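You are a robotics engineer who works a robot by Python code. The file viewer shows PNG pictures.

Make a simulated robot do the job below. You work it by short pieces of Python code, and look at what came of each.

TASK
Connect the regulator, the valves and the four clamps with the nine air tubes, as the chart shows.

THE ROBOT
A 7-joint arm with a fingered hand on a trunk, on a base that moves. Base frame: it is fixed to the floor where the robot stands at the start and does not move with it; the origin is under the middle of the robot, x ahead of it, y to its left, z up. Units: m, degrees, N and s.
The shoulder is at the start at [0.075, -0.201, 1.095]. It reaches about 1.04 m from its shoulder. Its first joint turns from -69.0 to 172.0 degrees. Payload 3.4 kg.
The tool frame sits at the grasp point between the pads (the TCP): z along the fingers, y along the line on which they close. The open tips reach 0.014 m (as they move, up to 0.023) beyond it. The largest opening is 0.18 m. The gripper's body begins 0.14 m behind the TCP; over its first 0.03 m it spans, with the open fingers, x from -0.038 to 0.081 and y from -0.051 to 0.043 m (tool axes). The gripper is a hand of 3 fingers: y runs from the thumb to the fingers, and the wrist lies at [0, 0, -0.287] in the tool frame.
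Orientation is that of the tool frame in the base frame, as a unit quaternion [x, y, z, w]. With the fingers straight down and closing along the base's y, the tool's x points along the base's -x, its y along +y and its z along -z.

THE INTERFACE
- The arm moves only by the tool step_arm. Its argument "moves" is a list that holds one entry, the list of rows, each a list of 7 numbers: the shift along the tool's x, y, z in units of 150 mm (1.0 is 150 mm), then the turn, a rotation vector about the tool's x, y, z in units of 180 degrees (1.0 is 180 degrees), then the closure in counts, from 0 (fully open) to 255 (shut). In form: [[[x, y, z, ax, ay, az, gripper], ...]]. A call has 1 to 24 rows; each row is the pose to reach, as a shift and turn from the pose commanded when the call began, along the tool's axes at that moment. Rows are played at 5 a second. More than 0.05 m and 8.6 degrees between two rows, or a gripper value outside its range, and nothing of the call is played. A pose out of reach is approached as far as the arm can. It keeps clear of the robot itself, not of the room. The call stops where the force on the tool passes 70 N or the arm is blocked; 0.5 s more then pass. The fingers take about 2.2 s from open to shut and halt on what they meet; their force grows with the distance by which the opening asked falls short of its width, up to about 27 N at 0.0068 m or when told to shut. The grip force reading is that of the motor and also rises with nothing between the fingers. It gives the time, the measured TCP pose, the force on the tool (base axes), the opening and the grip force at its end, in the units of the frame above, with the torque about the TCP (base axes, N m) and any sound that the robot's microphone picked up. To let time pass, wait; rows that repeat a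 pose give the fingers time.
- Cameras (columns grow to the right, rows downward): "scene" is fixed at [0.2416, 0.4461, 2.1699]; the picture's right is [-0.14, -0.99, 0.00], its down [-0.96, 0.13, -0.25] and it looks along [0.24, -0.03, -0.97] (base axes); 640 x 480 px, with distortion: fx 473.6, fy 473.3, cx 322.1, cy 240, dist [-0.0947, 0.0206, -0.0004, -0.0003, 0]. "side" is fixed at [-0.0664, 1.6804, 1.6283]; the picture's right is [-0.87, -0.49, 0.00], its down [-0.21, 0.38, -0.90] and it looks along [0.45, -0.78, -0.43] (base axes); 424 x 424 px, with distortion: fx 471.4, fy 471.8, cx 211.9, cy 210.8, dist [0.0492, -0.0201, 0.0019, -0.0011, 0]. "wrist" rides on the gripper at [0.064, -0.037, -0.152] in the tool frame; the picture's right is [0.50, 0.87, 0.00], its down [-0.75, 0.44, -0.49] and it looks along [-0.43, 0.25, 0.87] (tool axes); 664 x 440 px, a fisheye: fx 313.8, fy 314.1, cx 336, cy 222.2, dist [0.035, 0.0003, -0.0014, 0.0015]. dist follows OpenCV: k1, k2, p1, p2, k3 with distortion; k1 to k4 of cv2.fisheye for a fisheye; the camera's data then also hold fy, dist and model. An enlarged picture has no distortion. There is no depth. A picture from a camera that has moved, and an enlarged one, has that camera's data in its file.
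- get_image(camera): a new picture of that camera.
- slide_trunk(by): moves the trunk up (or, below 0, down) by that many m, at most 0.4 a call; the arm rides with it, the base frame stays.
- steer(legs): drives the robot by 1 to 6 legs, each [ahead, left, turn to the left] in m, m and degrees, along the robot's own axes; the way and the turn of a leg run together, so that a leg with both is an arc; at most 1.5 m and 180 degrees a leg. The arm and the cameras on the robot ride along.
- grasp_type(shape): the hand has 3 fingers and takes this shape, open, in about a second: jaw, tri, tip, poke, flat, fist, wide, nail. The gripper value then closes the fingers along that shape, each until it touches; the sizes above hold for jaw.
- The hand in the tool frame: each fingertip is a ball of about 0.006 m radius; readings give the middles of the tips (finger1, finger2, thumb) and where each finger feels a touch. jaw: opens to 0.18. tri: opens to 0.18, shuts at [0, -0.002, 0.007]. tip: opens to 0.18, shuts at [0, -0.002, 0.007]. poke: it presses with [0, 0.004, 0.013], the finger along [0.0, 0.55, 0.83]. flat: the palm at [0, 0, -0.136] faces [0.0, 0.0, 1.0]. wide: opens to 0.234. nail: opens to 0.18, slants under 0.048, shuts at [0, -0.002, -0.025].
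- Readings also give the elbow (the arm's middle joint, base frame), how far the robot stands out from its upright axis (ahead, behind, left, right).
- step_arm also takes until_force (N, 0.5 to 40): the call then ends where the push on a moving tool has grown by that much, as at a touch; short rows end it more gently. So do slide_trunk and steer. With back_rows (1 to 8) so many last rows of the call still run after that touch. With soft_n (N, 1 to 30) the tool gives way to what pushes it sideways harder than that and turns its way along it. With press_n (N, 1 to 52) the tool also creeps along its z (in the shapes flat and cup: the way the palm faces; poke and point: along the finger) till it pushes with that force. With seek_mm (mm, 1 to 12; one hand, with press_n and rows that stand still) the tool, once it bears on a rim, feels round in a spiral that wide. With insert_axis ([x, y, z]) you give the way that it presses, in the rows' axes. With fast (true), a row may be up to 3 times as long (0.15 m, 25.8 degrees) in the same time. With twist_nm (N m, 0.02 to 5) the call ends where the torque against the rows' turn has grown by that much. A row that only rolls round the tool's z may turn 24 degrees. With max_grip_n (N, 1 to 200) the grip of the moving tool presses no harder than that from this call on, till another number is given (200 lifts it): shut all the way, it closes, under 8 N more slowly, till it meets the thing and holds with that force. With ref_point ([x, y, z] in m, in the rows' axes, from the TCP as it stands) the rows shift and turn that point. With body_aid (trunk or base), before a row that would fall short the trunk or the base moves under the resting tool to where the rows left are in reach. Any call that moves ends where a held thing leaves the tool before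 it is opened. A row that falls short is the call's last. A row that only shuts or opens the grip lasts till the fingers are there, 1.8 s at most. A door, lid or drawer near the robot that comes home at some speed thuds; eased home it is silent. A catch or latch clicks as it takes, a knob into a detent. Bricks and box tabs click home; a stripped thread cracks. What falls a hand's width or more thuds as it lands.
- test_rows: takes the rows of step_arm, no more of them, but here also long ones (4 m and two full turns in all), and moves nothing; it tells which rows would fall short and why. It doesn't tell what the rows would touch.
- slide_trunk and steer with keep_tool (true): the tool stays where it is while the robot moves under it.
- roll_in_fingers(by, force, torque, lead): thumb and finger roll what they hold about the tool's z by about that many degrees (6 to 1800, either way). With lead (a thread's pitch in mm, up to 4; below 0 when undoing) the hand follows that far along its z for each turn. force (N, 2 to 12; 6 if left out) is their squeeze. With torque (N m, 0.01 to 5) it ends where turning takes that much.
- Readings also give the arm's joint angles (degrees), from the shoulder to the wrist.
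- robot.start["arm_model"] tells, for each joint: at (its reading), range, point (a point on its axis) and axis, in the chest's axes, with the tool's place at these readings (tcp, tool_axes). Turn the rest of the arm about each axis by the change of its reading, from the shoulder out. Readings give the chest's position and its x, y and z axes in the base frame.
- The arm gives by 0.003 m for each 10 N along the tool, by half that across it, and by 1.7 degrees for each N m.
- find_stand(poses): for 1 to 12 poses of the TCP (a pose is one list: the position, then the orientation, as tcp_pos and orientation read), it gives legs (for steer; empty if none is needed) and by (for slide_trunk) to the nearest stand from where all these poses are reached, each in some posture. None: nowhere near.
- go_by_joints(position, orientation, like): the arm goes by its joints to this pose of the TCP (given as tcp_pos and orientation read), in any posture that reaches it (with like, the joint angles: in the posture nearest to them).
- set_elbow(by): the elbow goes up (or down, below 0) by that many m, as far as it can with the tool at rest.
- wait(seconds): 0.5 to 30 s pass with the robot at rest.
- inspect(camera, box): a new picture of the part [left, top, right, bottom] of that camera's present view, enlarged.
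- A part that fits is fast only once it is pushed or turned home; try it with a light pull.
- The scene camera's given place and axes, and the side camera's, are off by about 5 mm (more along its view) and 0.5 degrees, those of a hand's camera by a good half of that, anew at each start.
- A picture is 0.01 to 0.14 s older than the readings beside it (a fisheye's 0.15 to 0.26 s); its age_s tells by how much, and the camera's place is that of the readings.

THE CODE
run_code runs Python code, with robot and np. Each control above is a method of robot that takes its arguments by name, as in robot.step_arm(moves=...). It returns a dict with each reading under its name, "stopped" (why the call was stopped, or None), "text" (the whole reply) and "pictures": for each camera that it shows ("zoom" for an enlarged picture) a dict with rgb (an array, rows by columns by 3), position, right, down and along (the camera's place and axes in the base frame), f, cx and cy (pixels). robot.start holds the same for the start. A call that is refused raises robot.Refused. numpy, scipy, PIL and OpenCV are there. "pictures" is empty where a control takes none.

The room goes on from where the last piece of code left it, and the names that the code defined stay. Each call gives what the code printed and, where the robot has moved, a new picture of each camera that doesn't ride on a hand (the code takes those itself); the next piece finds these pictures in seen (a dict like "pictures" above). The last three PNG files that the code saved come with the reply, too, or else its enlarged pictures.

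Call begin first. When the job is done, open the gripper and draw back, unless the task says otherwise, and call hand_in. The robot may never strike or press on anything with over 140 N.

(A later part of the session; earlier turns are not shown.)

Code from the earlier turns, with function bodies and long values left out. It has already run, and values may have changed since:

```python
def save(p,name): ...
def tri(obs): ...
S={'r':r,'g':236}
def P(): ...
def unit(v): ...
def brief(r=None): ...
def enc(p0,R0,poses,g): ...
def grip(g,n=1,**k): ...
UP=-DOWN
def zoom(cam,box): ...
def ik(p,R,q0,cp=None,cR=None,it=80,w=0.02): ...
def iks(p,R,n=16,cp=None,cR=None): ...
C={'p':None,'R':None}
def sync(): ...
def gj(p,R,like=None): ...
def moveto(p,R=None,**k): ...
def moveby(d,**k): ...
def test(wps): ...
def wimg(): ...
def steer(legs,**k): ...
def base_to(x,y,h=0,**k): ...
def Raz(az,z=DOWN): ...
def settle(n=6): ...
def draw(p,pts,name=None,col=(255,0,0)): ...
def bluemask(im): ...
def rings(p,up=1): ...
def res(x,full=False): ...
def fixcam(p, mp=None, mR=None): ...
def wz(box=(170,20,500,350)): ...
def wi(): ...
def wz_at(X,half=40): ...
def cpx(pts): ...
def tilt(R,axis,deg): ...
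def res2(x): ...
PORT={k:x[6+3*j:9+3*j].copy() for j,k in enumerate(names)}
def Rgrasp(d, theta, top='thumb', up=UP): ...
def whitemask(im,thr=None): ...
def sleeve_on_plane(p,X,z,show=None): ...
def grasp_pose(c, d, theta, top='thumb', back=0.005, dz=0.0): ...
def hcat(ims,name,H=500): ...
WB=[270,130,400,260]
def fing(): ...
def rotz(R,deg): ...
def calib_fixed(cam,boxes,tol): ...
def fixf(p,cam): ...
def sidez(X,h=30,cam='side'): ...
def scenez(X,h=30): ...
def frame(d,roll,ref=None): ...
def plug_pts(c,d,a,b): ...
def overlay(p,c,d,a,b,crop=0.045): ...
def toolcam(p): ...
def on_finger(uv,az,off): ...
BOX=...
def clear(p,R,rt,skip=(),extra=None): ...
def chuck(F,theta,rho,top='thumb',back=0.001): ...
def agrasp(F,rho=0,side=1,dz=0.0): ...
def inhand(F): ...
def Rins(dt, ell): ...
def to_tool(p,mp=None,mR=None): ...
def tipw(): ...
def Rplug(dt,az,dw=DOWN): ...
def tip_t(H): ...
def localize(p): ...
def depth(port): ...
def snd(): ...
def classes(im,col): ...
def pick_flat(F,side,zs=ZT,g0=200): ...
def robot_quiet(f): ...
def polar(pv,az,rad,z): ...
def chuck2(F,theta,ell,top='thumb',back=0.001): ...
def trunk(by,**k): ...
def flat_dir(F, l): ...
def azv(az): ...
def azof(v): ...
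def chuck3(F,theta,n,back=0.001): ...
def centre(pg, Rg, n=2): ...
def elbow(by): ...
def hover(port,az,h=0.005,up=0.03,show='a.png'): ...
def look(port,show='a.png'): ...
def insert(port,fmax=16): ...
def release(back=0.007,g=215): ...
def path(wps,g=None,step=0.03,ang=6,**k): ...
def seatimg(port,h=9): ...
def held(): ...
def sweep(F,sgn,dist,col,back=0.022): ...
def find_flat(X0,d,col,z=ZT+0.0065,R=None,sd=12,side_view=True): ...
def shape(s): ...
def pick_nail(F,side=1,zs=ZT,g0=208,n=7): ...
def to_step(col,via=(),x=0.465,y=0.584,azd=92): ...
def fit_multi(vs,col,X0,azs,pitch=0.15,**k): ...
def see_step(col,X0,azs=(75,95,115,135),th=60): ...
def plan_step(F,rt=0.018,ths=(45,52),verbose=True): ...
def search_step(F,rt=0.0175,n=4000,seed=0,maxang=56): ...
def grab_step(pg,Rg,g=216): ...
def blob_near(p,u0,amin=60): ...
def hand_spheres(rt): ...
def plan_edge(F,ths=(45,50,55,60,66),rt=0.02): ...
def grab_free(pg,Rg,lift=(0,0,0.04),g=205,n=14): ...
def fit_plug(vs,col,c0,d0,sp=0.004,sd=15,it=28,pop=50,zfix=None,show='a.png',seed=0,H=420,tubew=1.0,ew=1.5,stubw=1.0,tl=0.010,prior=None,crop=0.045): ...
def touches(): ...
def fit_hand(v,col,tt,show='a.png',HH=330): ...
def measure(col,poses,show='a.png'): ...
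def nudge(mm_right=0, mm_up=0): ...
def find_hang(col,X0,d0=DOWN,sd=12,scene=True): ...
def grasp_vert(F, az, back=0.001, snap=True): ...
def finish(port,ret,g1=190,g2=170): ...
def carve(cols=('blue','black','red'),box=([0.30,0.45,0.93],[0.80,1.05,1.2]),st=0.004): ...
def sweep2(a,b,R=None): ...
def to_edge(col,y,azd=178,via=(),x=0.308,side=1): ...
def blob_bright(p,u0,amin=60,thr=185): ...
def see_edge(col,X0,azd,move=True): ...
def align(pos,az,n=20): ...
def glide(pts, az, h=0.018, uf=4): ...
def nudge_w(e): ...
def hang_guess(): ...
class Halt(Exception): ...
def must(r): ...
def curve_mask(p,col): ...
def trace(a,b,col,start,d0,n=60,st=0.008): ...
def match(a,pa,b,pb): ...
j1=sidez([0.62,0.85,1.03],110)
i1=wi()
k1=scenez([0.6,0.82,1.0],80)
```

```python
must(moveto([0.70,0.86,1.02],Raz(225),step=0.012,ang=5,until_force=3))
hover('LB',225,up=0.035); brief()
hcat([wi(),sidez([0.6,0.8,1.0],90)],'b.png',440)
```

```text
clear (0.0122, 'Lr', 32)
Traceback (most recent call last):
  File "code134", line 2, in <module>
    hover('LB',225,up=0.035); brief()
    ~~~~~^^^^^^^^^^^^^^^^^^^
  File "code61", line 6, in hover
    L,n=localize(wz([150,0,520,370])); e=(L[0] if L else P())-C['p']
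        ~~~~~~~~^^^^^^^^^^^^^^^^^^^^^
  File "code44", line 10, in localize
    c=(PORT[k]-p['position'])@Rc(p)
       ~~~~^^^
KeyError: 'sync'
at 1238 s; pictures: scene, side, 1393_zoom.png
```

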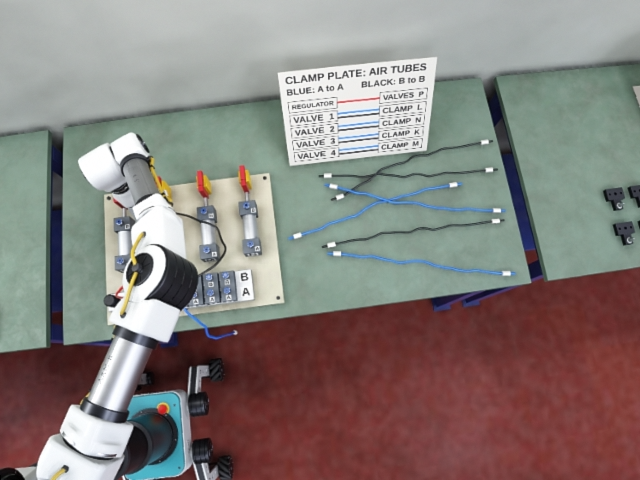

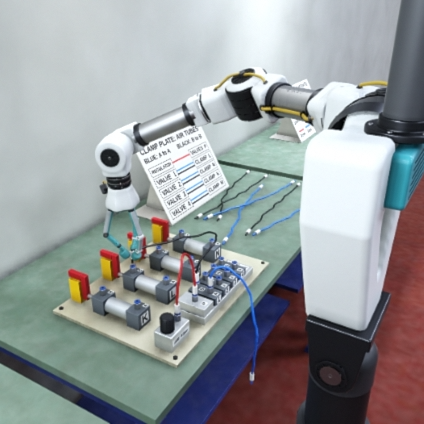

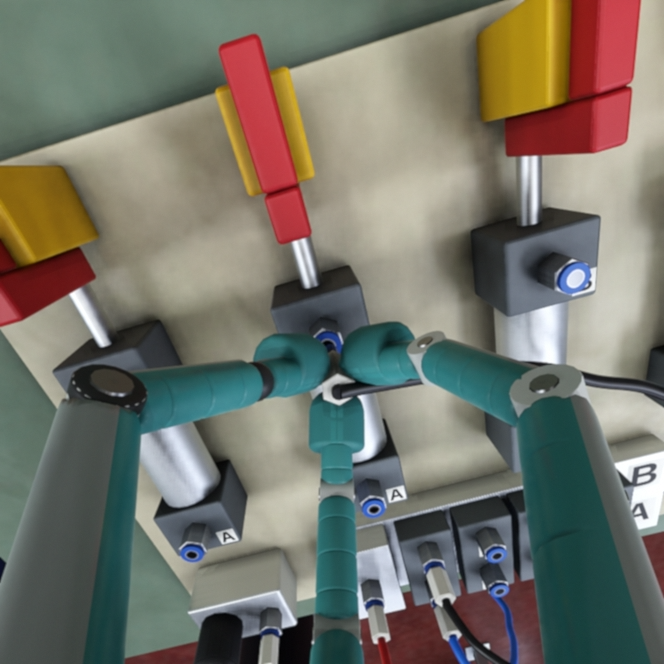

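```python
names=list(PORT.keys()); print(names)
hover('LB',225,up=0); brief()
hcat([wi(),sidez([0.6,0.8,1.0],90)],'b.png',440)
```

```text
['R', 'P', '1A', '1B', '2A', '2B', '3A', '3B', '4A', '4B', 'KA', 'LA', 'MA', 'NA', 'KB', 'LB', 'MB', 'NB']
clear (0.0122, 'Lr', 32)
seen 5 offset [ 0.6831 -1.9562 -0.3168] [-0.2159 -0.8875 -0.2916]
w 0.011 ff 12.8 F [-0.01, -0.29, -0.43] tips [[9.7, 4.5, 6.7], [-8.5, 5.9, 6.6], [-0.1, -9.2, 6.2]] ['touch: [[0.0073, 0.0018, 0.0058], [-0.0046, 0.0037, 0.0054], [-0.0005, -0.0053, 0.0068]]']
t 1239.8 pos [0.677, 0.8265, 0.9674] q [0.923, -0.384, -0.003, 0.04] F [-0.7, -0.4, -0.9] [-0.01, -0.29, -0.43] w 0.011 ff 12.8 J [90.1, 32.0, -119.3, 58.7, -77.1, 68.8, -21.2] stop None
    ['touch: [[0.0073, 0.0018, 0.0058], [-0.0046, 0.0037, 0.0054], [-0.0005, -0.0053, 0.0068]]']
at 1240 s; pictures: scene, side, a.png, b.png
```

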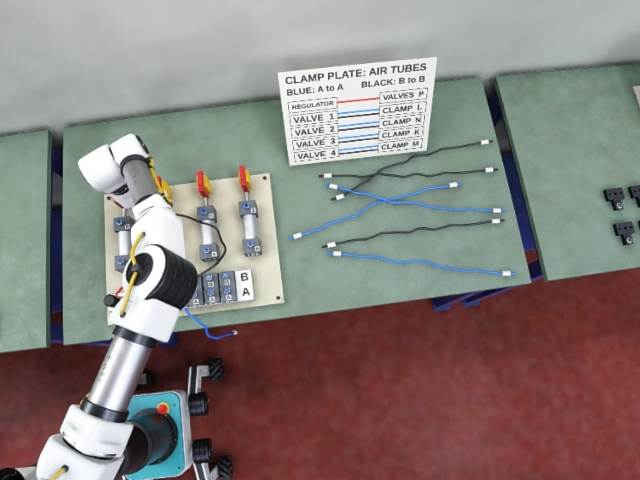

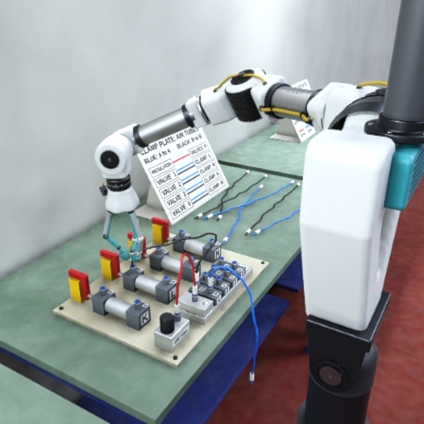

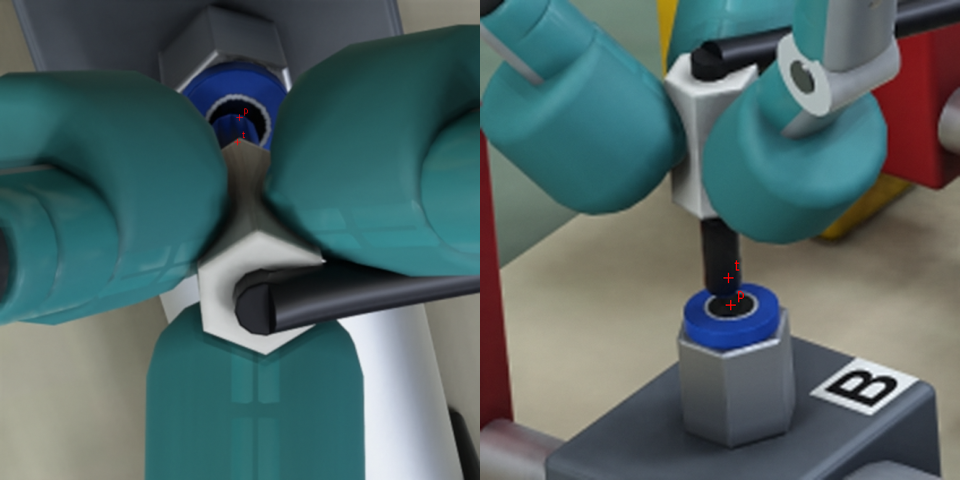

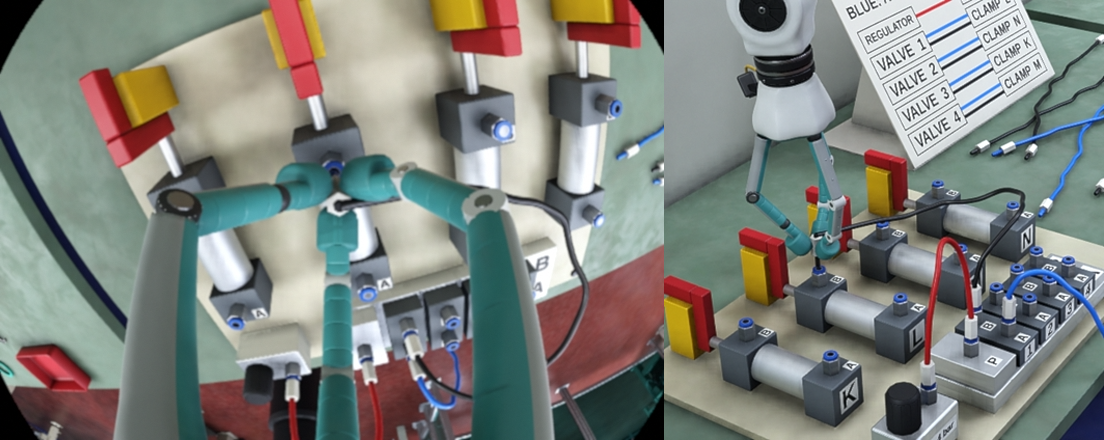

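```python
nudge_w([1.7,-0.45,0]); look('LB','b.png')
ok=insert('LB'); print(ok); fing(); look('LB','a.png')
```

```text
(2.5, np.float64(2.7), [0.2, -1.0, 1.7], 0.011)
(5, np.float64(3.2), [0.5, -0.5, 3.4], 0.0111)
(10, np.float64(7.2), [0.7, -1.4, 6.2], 0.0115)
(15, np.float64(9.0), [0.2, -0.8, 10.5], 0.0117)
(19, np.float64(16.3), [0.2, -1.0, 8.7], 0.0119)
(21, np.float64(16.7), [0.2, -0.8, 11.8], 0.012)
(22.5, np.float64(16.2), [-0.1, -1.5, 13.9], 0.012)
(24, np.float64(16.5), [-0.2, -1.2, 15.9], 0.0122)
(25.5, np.float64(16.2), [-0.2, -1.2, 18.2], 0.0127)
True
w 0.0127 ff 13.0 F [-0.21, -1.24, 18.17] tips [[11.3, 4.0, 5.4], [-5.9, 6.8, 5.5], [-0.1, -8.2, 5.1]] ['touch: [[0.0076, 0.0029, 0.0056], [-0.0043, 0.0053, 0.0063], [0.0004, -0.0038, 0.0055]]']
at 1257 s; pictures: scene, side, b.png, a.png
```

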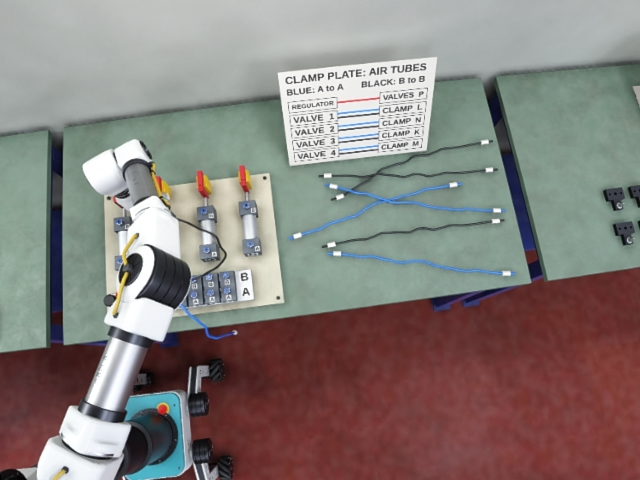

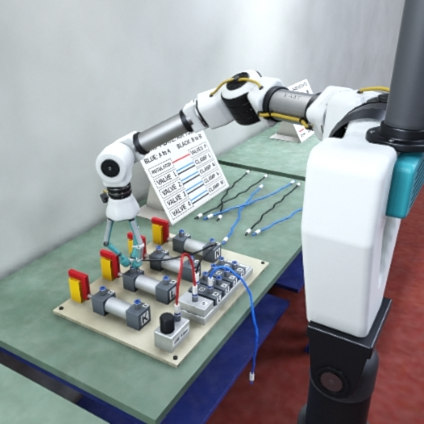

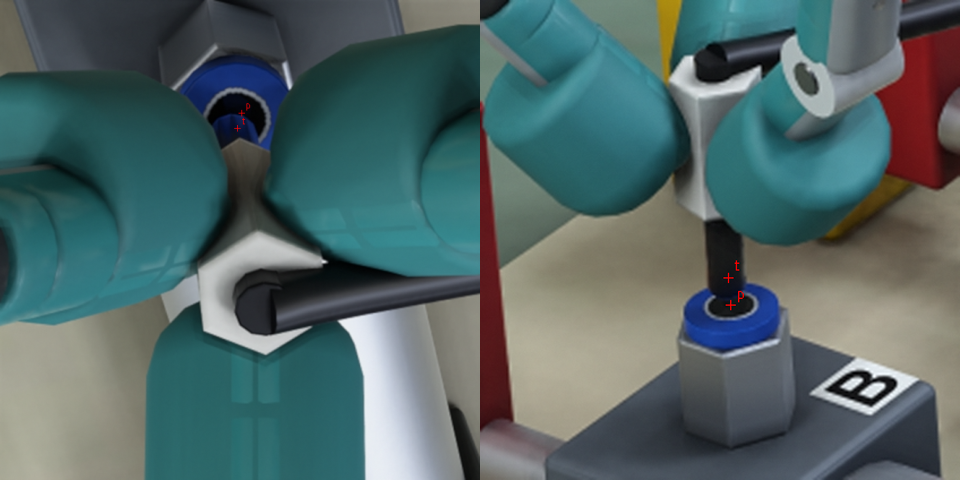

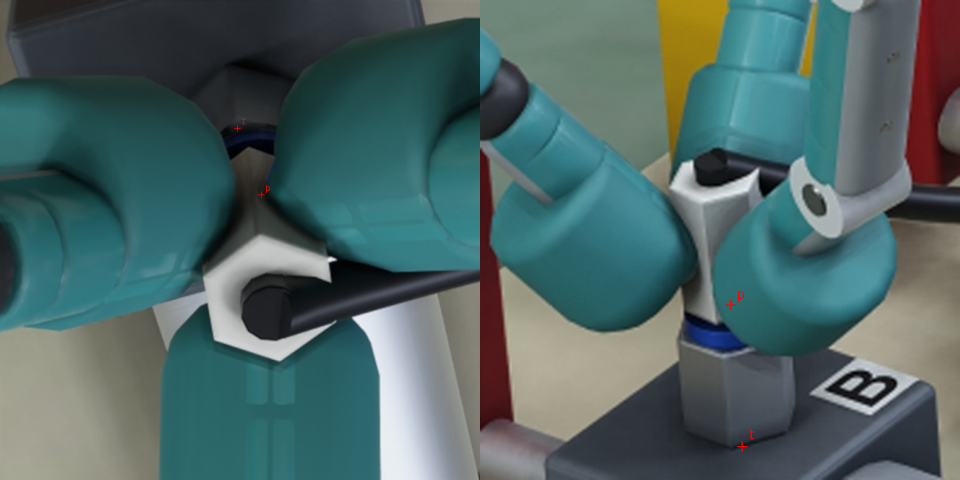

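```python
release(g=218)
must(moveby([0,0,0.025],step=0.006,until_force=3)); settle()
hcat([wi(),sidez(PORT['LB']+[0,-0.03,0.04],45),seatimg('LB')],'a.png',440)
```

```text
released at [0.01, -0.02, 7.84]
w 0.0274 ff 0.0 F [-0.14, -0.28, 0.23] tips [[16.1, 9.9, 6.6], [-16.4, 10.1, 7.2], [0.0, -19.3, 6.8]] []
at 1262 s; pictures: scene, side, a.png
```

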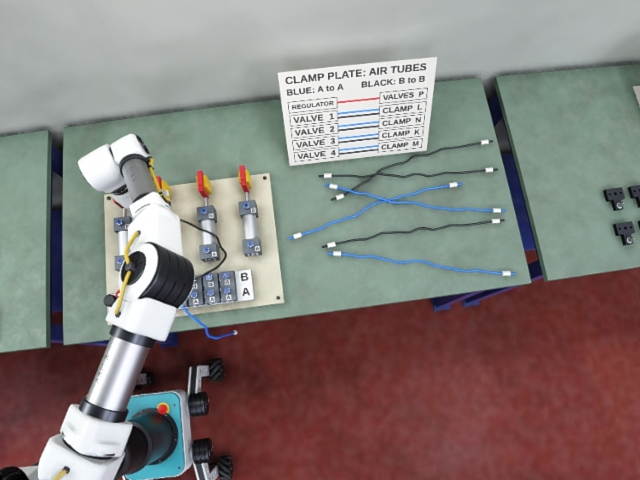

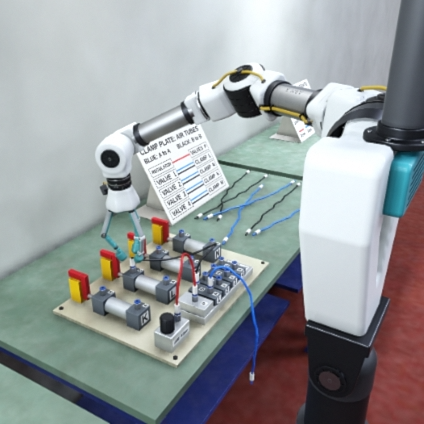

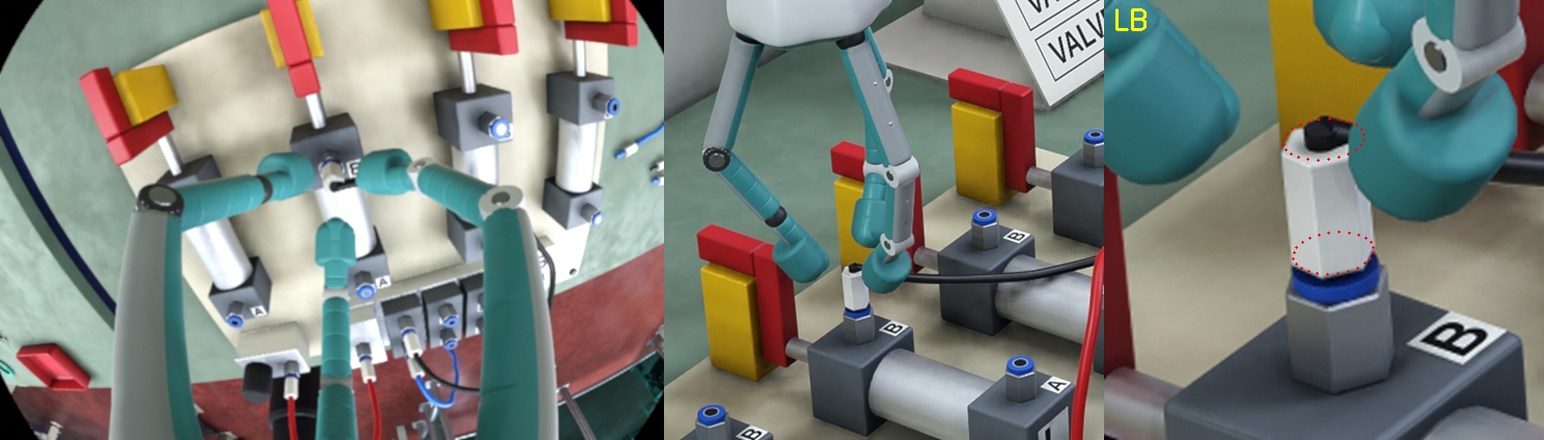

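```python
must(moveby([0,0,0.06],step=0.008,until_force=2.5))
must(moveto([0.66,0.90,1.15],Raz(225),step=0.02,until_force=3)); settle()
hcat([wi(),sidez([0.58,0.75,0.96],70),scenez([0.57,0.72,0.96],70)],'a.png',480)
```

```text
at 1272 s; pictures: scene, side, a.png
```

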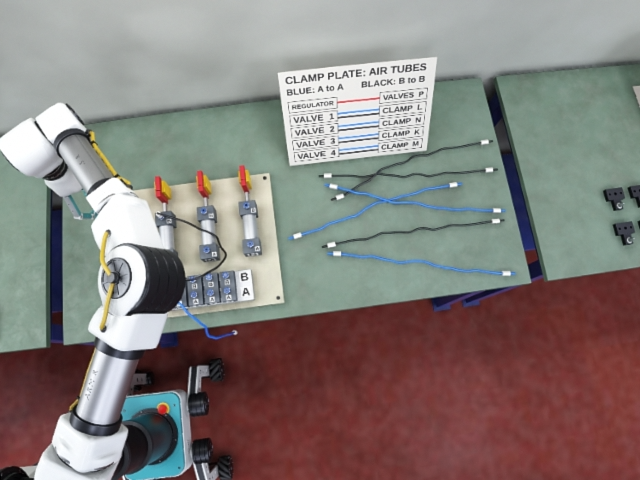

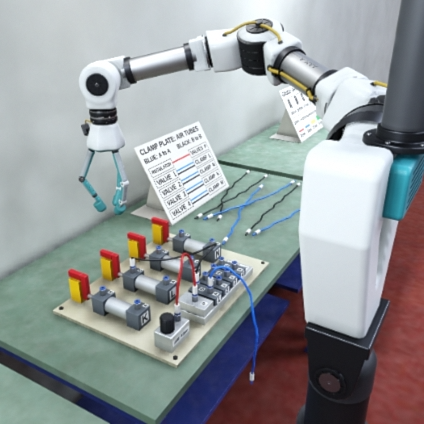

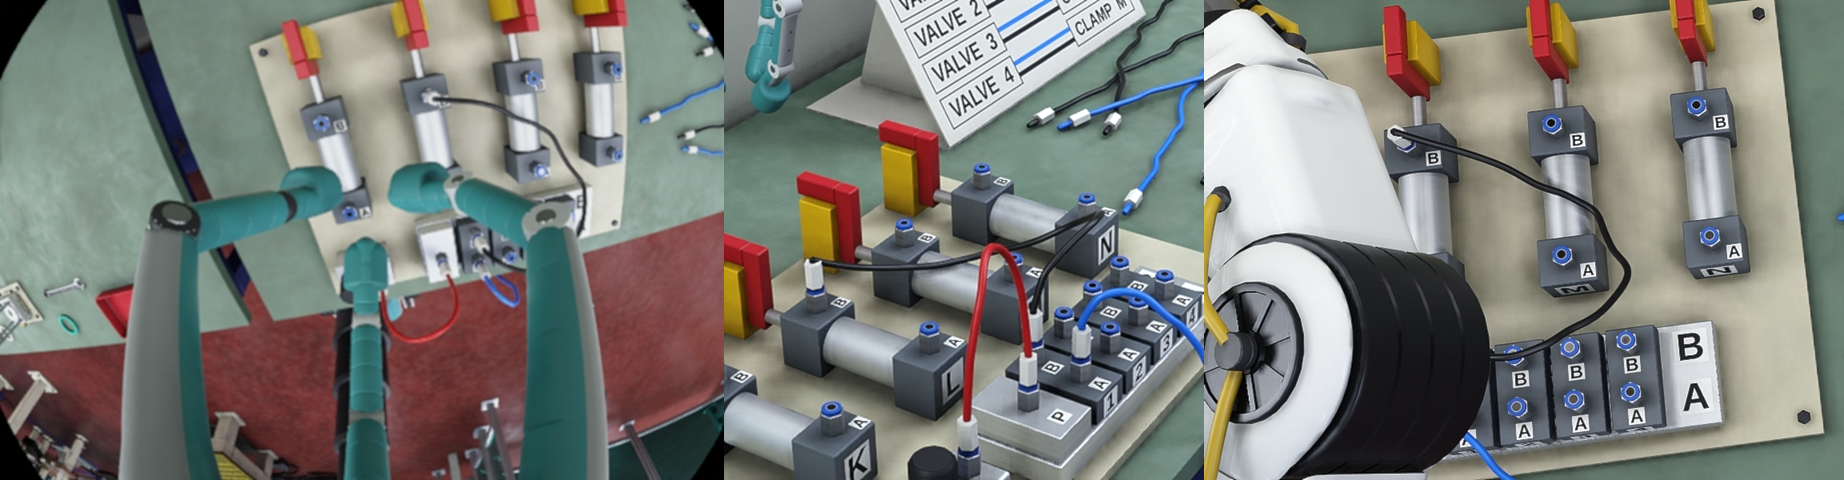

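```python
must(moveto([0.60,0.66,1.16],Raz(200),step=0.02,until_force=3)); settle()
w=wz([130,20,530,420]); s=sidez([0.57,0.72,0.98],55)
save(w,'a.png'); save(s,'b.png'); print(w['rgb'].shape,s['rgb'].shape); brief()
```

```text
(664, 664, 3) (424, 424, 3)
t 1283.3 pos [0.5991, 0.6602, 1.1592] q [0.819, -0.574, -0.001, 0.001] F [-0.2, 0.5, 0.2] [-0.05, 0.36, -0.1] w 0.0274 ff 0.1 J [115.6, 59.6, -122.5, 77.2, -75.8, 83.2, -7.5] stop None
at 1283 s; pictures: scene, side, a.png, b.png
```

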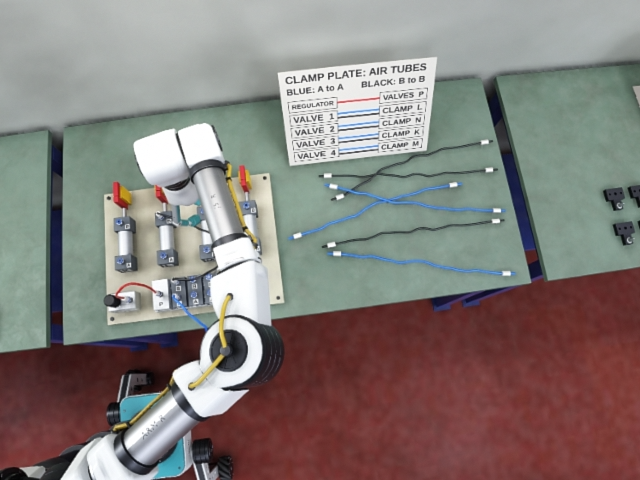

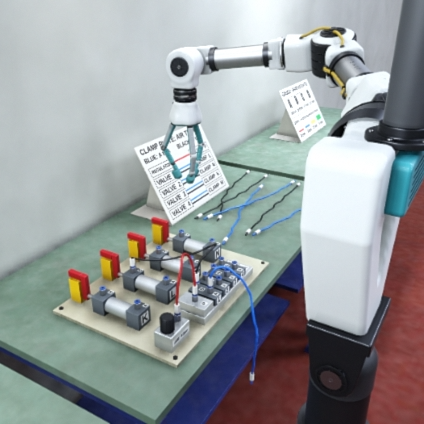

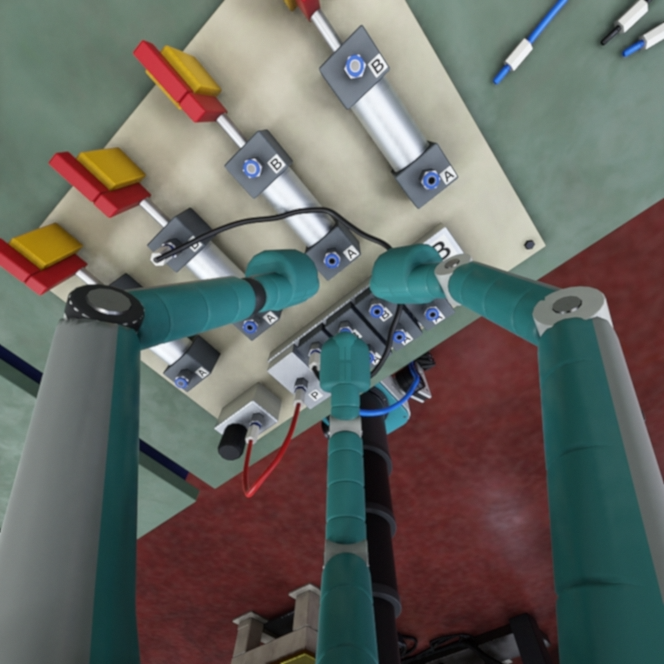

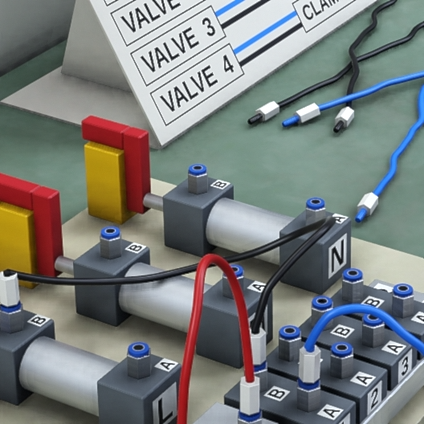

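```python
def curve3(pa,ua,pb,poly):
    poly=np.array(poly,float); t=np.linspace(0,len(poly)-1,200); U=np.c_[np.interp(t,range(len(poly)),poly[:,0]),np.interp(t,range(len(poly)),poly[:,1])]
    out=[]
    for u in ua:
        res=[tri([(pa,np.array(u,float)),(pb,q)]) for q in U]; e=np.array([sum(r_[1]) for r_ in res])
        loc=[i for i in range(len(e)) if e[i]<0.004 and e[i]==e[max(0,i-8):i+9].min()]
        out.append([res[i][0].round(3).tolist() for i in loc]); print(u,out[-1],round(e.min(),4))
    return out
_=curve3(w,[(160,260),(200,238),(250,220),(300,211),(330,212),(360,230),(390,247),(398,310),(390,345),(375,370)],s,[(15,276),(80,282),(140,280),(200,266),(260,250),(310,228),(333,218),(310,240),(280,275),(262,305),(256,330)])
print([b for b in BOX if b[0][0] in 'MN'])
```

```text
(160, 260) [[0.674, 0.822, 0.952]] 0.0024
(200, 238) [[0.664, 0.786, 0.932]] 0.0009
(250, 220) [[0.645, 0.743, 0.914]] 0.0011
(300, 211) [[0.618, 0.7, 0.908]] 0.0002
(330, 212) [[0.598, 0.677, 0.911]] 0.0011
(360, 230) [[0.568, 0.664, 0.923], [0.559, 0.669, 0.884]] 0.0004
(390, 247) [[0.54, 0.65, 0.939], [0.536, 0.652, 0.926]] 0.0004
(398, 310) [[0.498, 0.678, 0.975]] 0.0001
(390, 345) [[0.482, 0.702, 0.994]] 0.0003
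(375, 370) [[0.475, 0.726, 1.005], [0.474, 0.727, 1.003]] 0.0
[('Ma', [np.float64(0.5383860960029959), np.float64(0.6813937262824226), 0.85], [np.float64(0.580386096002996), np.float64(0.7273937262824226), 0.903]), ('Mb', [np.float64(0.6504696477126772), np.float64(0.680126909274635), 0.85], [np.float64(0.6924696477126773), np.float64(0.7261269092746351), 0.903]), ('Mc', [np.float64(0.5643860960029959), np.float64(0.6873937262824226), 0.85], [np.float64(0.6764696477126773), np.float64(0.7213937262824226), 0.902]), ('Mr', [np.float64(0.7164696477126773), np.float64(0.685126909274635), 0.85], [np.float64(0.7744696477126772), np.float64(0.7211269092746351), 0.945]), ('Na', [np.float64(0.5370817006371735), np.float64(0.5613231798217729), 0.85], [np.float64(0.5790817006371736), np.float64(0.607323179821773), 0.903]), ('Nb', [np.float64(0.6491216480916128), np.float64(0.5602151142230567), 0.85], [np.float64(0.6911216480916128), np.float64(0.6062151142230567), 0.903]), ('Nc', [np.float64(0.5630817006371736), np.float64(0.5673231798217729), 0.85], [np.float64(0.6751216480916128), np.float64(0.601323179821773), 0.902]), ('Nr', [np.float64(0.7151216480916128), np.float64(0.5652151142230567), 0.85], [np.float64(0.7731216480916128), np.float64(0.6012151142230567), 0.945])]
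at 1283 s; pictures: none, as the robot has not moved
```

```python
pts={i:np.array(o[0]) for i,o in enumerate(_)}
must(moveto([0.56,0.56,1.12],Raz(140),step=0.02,until_force=3)); settle()
w2=wz([130,40,530,440]); hcat([draw(w2,pts),draw(scenez([0.57,0.72,0.96],70),pts)],'a.png',600)
```

```text
at 1289 s; pictures: scene, side, a.png
```

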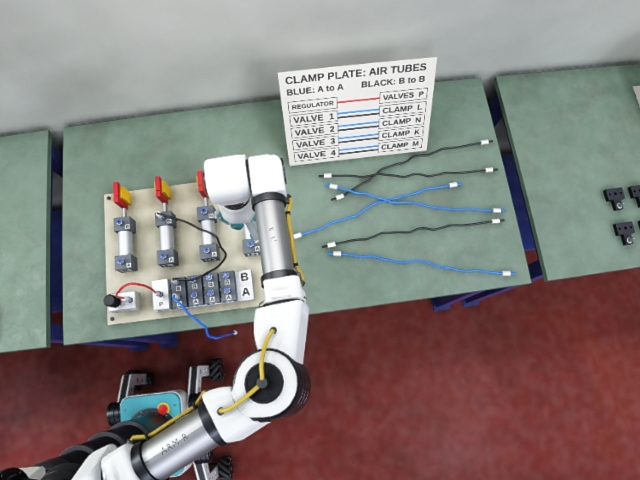

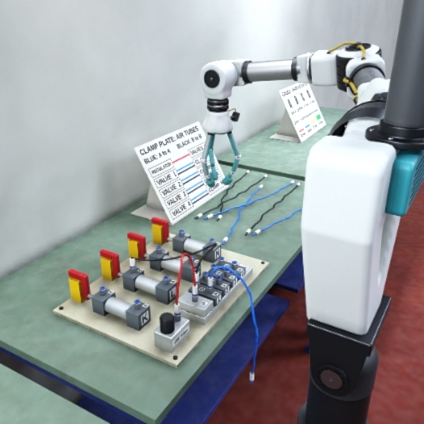

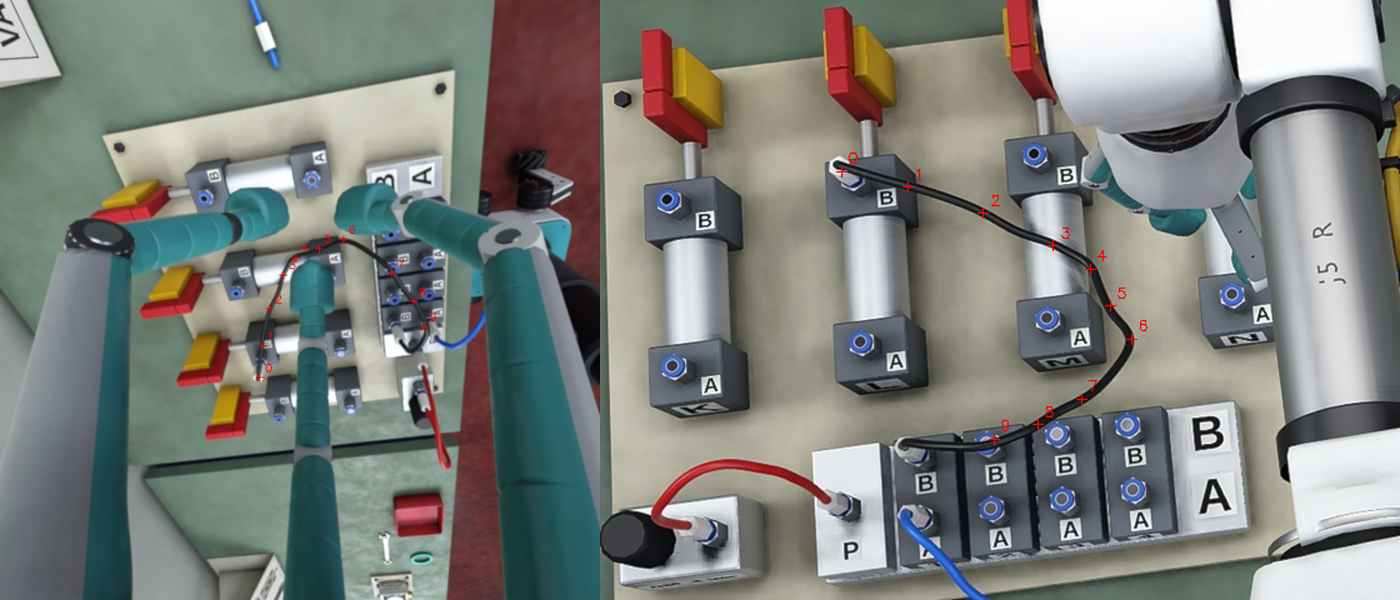

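```python
for az in (165,195,225,255,285,315,345):
    print(az,[clear(PORT['LB']+[0,0,dz],Raz(az),rt,skip=('fLB',)) for dz,rt in ((0.0225,0.013),(0.0225,0.020))])
```

```text
165 [(0.0104, 'Lr', 32), (0.0071, 'Lr', 31)]
195 [(0.0104, 'Lr', 32), (0.0071, 'Lr', 31)]
225 [(0.0159, 'Lr', 32), (0.0137, 'Lr', 31)]
255 [(0.0159, 'Lr', 2), (0.0137, 'Lr', 1)]
285 [(0.0104, 'Lr', 2), (0.0071, 'Lr', 1)]
315 [(0.0104, 'Lr', 2), (0.0071, 'Lr', 1)]
345 [(0.0159, 'Lr', 2), (0.0137, 'Lr', 1)]
at 1289 s; pictures: none, as the robot has not moved
```

```python
def over(port,az,dz=0.0235,g=212,up=0.07):
    R=Raz(az); p=PORT[port]+[0,0,dz]
    must(moveto(p+[0,0,up],R,g=g,step=0.02,ang=6,until_force=3) if up else moveto(C['p'],R,g=g))
    must(moveto(p+[0,0,0.025],R,step=0.01,until_force=2.5)); settle()
    L,n=localize(wz([150,0,520,370])); e=(L[0] if L else P())-C['p']; print('seen',n,'offset',e*1000)
    C['p']=C['p']+e
    must(moveto(p,R,step=0.005,until_force=2.5)); settle(); fing()
must(moveto([0.64,0.76,1.10],Raz(200),step=0.02,until_force=3))
over('LB',225)
hcat([wz(WB),sidez(PORT['LB']+[0,0,0.02],16)],'a.png',440)
```

```text
seen 5 offset [ 0.5679 -0.7566 -0.7405]
w 0.0311 ff 0.1 F [-0.39, -0.42, 0.14] tips [[19.1, 10.7, 6.6], [-18.1, 12.1, 7.1], [0.3, -21.5, 6.8]] []
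at 1308 s; pictures: scene, side, a.png
```

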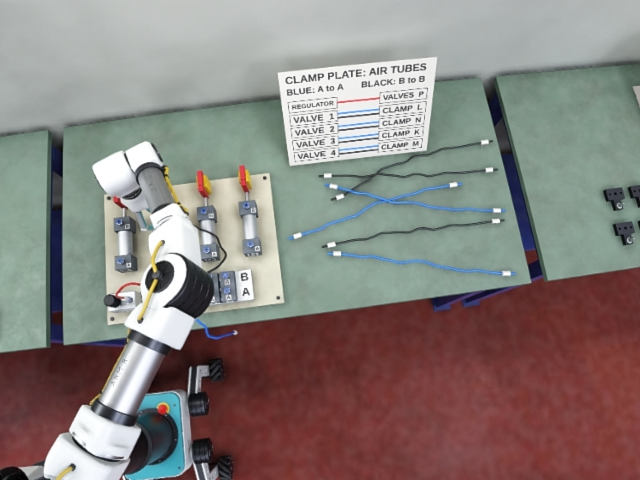

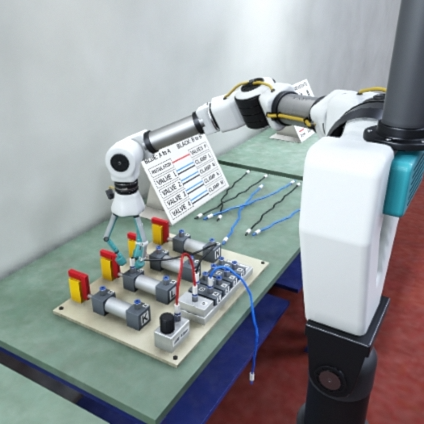

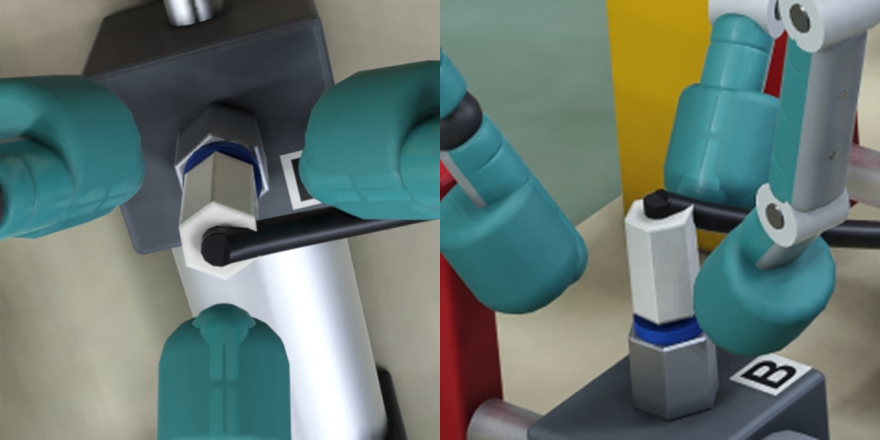

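```python
def stroke(deg,n=9):
    grip(255,4,max_grip_n=n); fing()
    r=moveto(C['p']-[0,0,0.0005],rotz(C['R'],deg),step=0.004,ang=5,twist_nm=0.3); grip(255,2); fing(); print('torque',S['r']['torque'])
    return r
stroke(60)
hcat([wz(WB),sidez(PORT['LB']+[0,-0.04,0.03],45)],'a.png',440)
```

```text
w 0.0092 ff 6.2 F [0.41, -0.2, 0.0] tips [[9.7, 5.1, 6.6], [-8.7, 5.3, 7.3], [-0.5, -10.3, 7.0]] ['touch: [[0.0051, 0.004, 0.0062], [-0.0054, 0.0033, 0.0068], [0.0006, -0.0062, 0.0074]]']
w 0.0092 ff 6.8 F [-0.38, 0.3, 2.2] tips [[8.2, 7.5, 7.6], [-9.4, 4.4, 6.8], [-0.8, -9.6, 7.4]] ['touch: [[0.0039, 0.004, 0.0068], [-0.0058, 0.0023, 0.0069], [0.0, -0.0062, 0.0072]]']
torque [-0.03, 0.01, 0.0]
at 1313 s; pictures: scene, side, a.png
```

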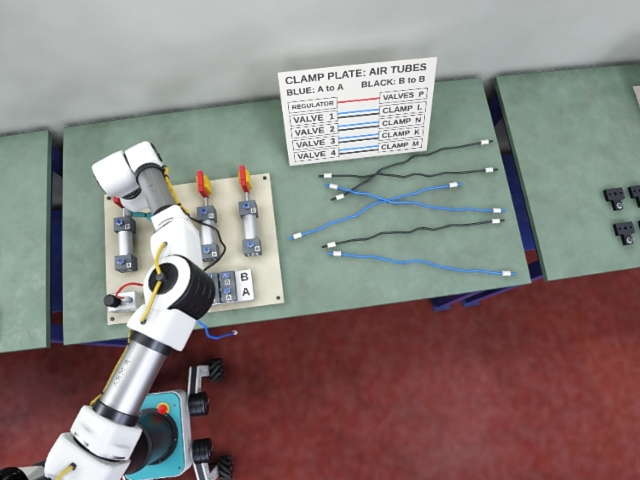

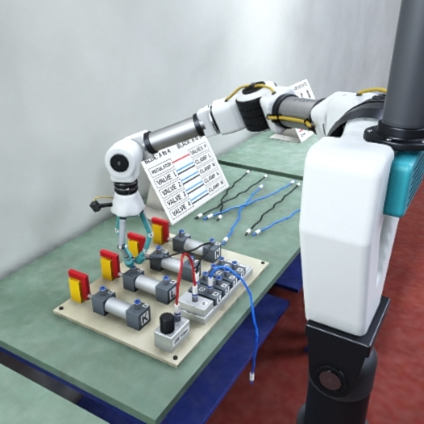

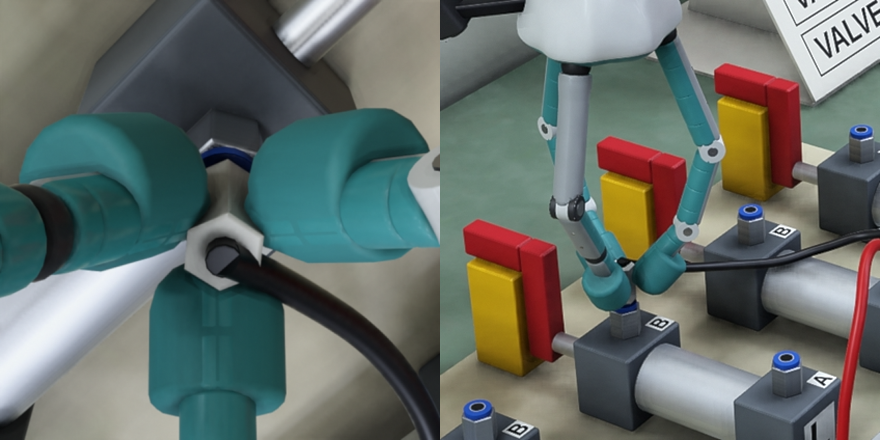

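```python
ims=[]
for k in range(2):
    grip(212,2); ims.append(sidez([0.6,0.76,0.98],60))
    must(moveto(C['p']+[0,0,0.0005],rotz(C['R'],-60),step=0.004,ang=6,until_force=2.5))
    stroke(60)
grip(212,2); ims.append(sidez([0.6,0.76,0.98],60))
hcat(ims,'b.png',424); hcat([wi(),wz(WB)],'a.png',440)
```

```text
w 0.0046 ff 9.5 F [0.05, 0.24, 0.15] tips [[9.3, 5.2, 8.4], [-9.1, 5.0, 7.9], [0.0, -8.6, 7.2]] ['touch: [[0.0063, 0.0028, 0.0079], [-0.0054, 0.004, 0.0083], [0.0006, -0.0046, 0.0075]]']
w 0.0056 ff 6.7 F [-0.03, -0.24, 1.4] tips [[7.9, 6.2, 7.8], [-10.2, 3.7, 7.7], [0.0, -8.6, 7.2]] ['touch: [[0.0057, 0.0039, 0.0083], [-0.0067, 0.0029, 0.0074], [-0.0015, -0.0054, 0.0072]]']
torque [-0.02, 0.02, -0.01]
w 0.0081 ff 6.3 F [0.05, 0.04, 0.12] tips [[9.2, 6.0, 6.7], [-9.1, 5.4, 6.6], [0.4, -10.4, 6.8]] ['touch: [[0.0056, 0.0033, 0.0066], [-0.0047, 0.0044, 0.0064], [-0.0008, -0.0053, 0.0063]]']
w 0.0087 ff 5.9 F [-0.3, 0.78, 1.6] tips [[9.2, 6.0, 6.7], [-10.0, 3.8, 7.5], [0.4, -10.4, 6.8]] ['touch: [[0.0061, 0.0037, 0.0076], [-0.0059, 0.0031, 0.0072], [-0.001, -0.0056, 0.0068]]']
torque [0.05, -0.01, -0.03]
at 1333 s; pictures: scene, side, b.png, a.png
```

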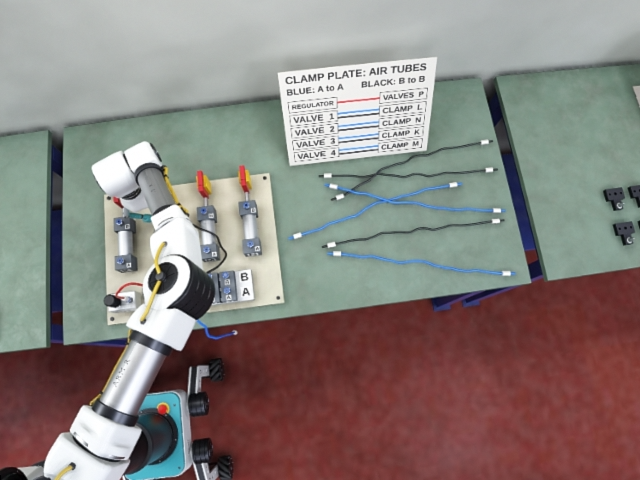

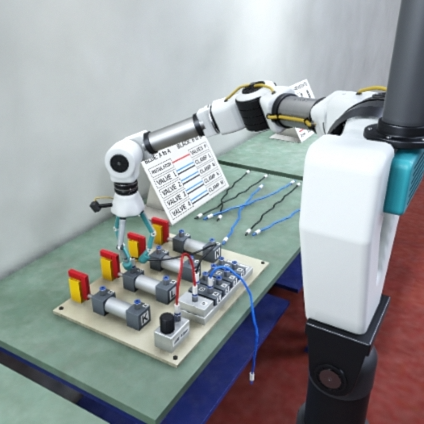

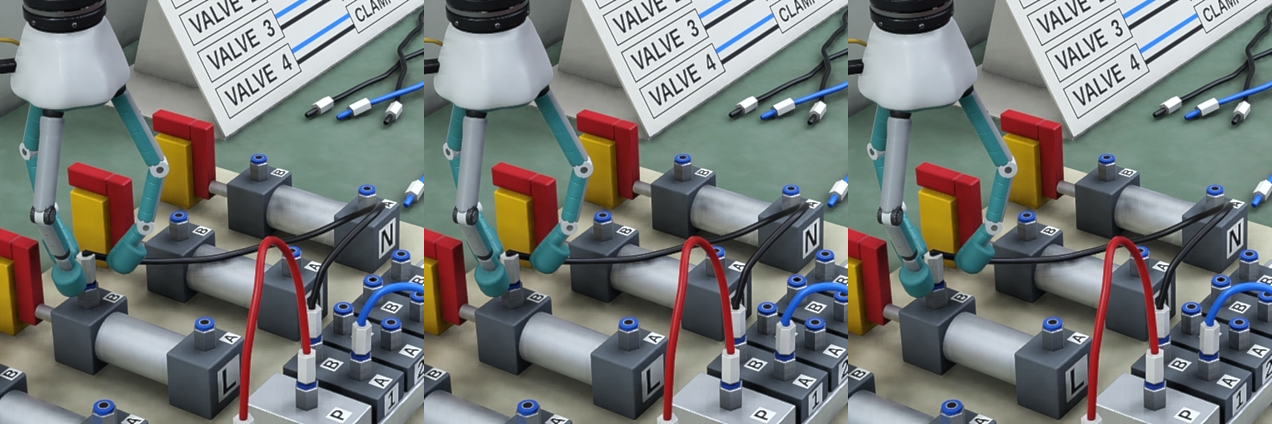

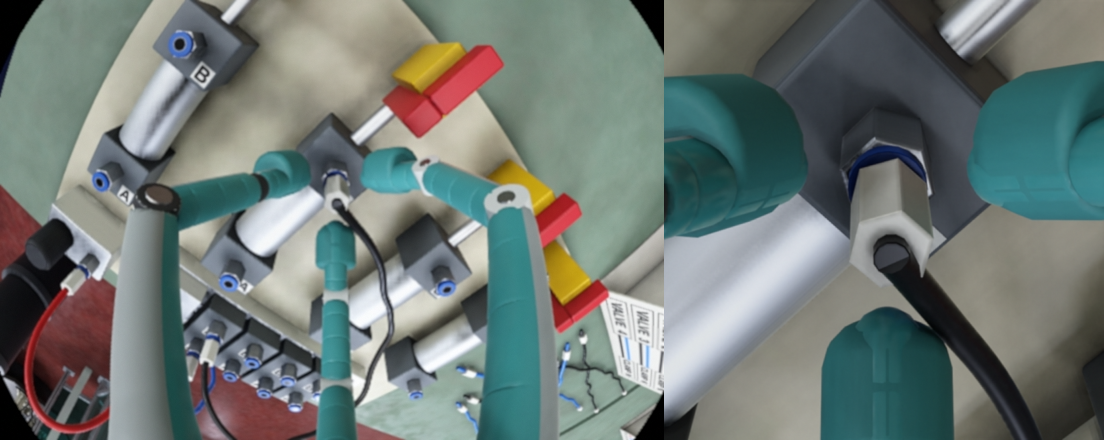

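```python
def repress(port,f=14,n=12):
    grip(255,4,max_grip_n=n); z0=C['p'][2]; log=[]
    for k in range(1,10):
        moveto([*C['p'][:2],z0-0.0013*k],step=0.001); r=grip(255,3); log.append((round((P()[2]-PORT[port][2])*1000,1),r['mean force'][2]))
        if r['mean force'][2]>f: break
    print(log); release(g=214)
repress('LB')
must(moveby([0,0,0.025],step=0.006,until_force=2.5)); must(moveby([0,0,0.07],step=0.012,until_force=2.5)); s1=seatimg('LB')
X=np.array([0.545,0.651,0.937]); R=Raz(270)
print(clear(X+[0,0,-0.012],R,0.02),clear(X+[0,0,-0.012],R,0.012))
must(moveto(X+[0,0,0.11],R,step=0.02,until_force=3)); must(moveto(X+[0,0,0.03],R,g=208,step=0.012,until_force=2.5)); settle()
hcat([s1,draw(wz(WB),{'x':X}),draw(sidez(X,25),{'x':X})],'a.png',440)
```

```text
[(np.float64(23.0), 0.0), (np.float64(21.5), 2.79), (np.float64(21.3), 4.5), (np.float64(21.1), 6.25), (np.float64(21.3), 8.43), (np.float64(21.0), 9.73), (np.float64(20.6), 11.54), (np.float64(20.3), 13.25), (np.float64(20.1), 14.67)]
released at [-0.91, 1.31, 6.92]
w 0.0294 ff 0.0 F [-0.78, 0.0, 0.67] tips [[17.6, 11.6, 6.9], [-19.1, 11.2, 6.7], [-0.5, -21.2, 6.8]] []
(0.0088, 'fMA', 32) (0.0119, 'fMA', 33)
at 1367 s; pictures: scene, side, a.png
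```

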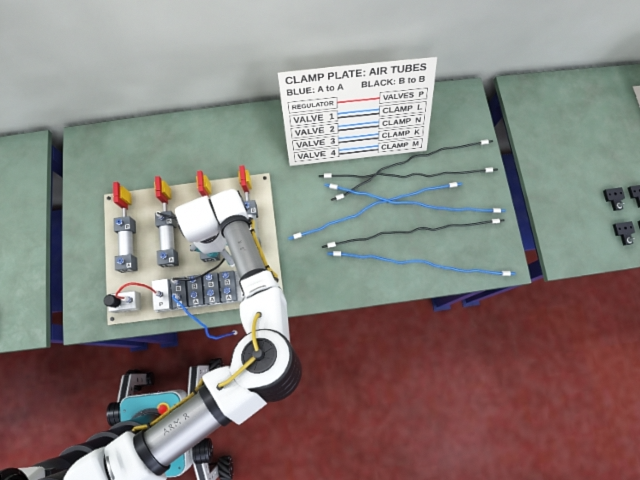

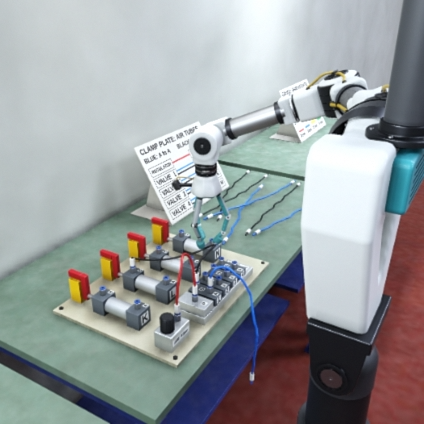

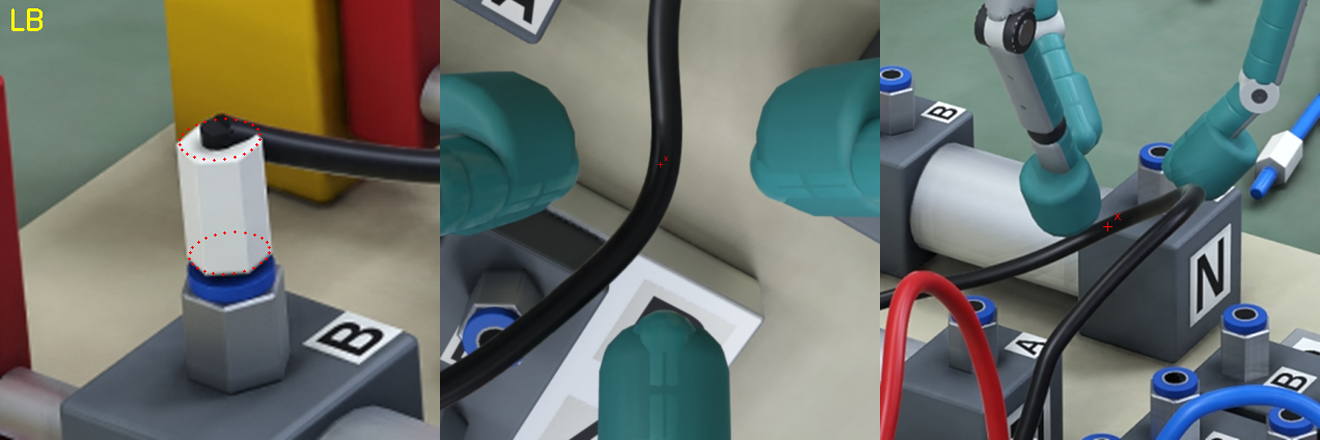

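```python
must(moveto(X+[0,0,-0.013],R,step=0.006,until_force=2.5)); grip(250,3,max_grip_n=5); fing(); i1=wz(WB)
A0=np.array([0.4894,0.7953,0.955]); A1=np.array([0.6778,0.8232,0.955]); ax=unit(A1-A0); lf=np.cross(UP,ax)
def arc(th,r,s=0.08): return A0+s*ax+r*(np.cos(np.radians(th))*UP+np.sin(np.radians(th))*lf)+[0,0,-0.012]
must(path([(arc(-80,0.15),R),(arc(-60,0.155),R),(arc(-40,0.155),R)],step=0.008,until_force=2.5)); fing()
hcat([i1,wz(WB),sidez([0.58,0.76,1.02],70)],'a.png',440)
```

```text
w 0.0046 ff 0.2 F [-0.11, -0.03, -0.14] tips [[6.5, 3.8, 7.7], [-7.3, 3.9, 7.7], [-0.5, -8.9, 7.6]] []
w 0.0043 ff 0.1 F [0.0, 0.0, 0.2] tips [[6.5, 3.8, 7.7], [-7.3, 3.9, 7.7], [-0.4, -8.5, 6.9]] []
at 1379 s; pictures: scene, side, a.png
```

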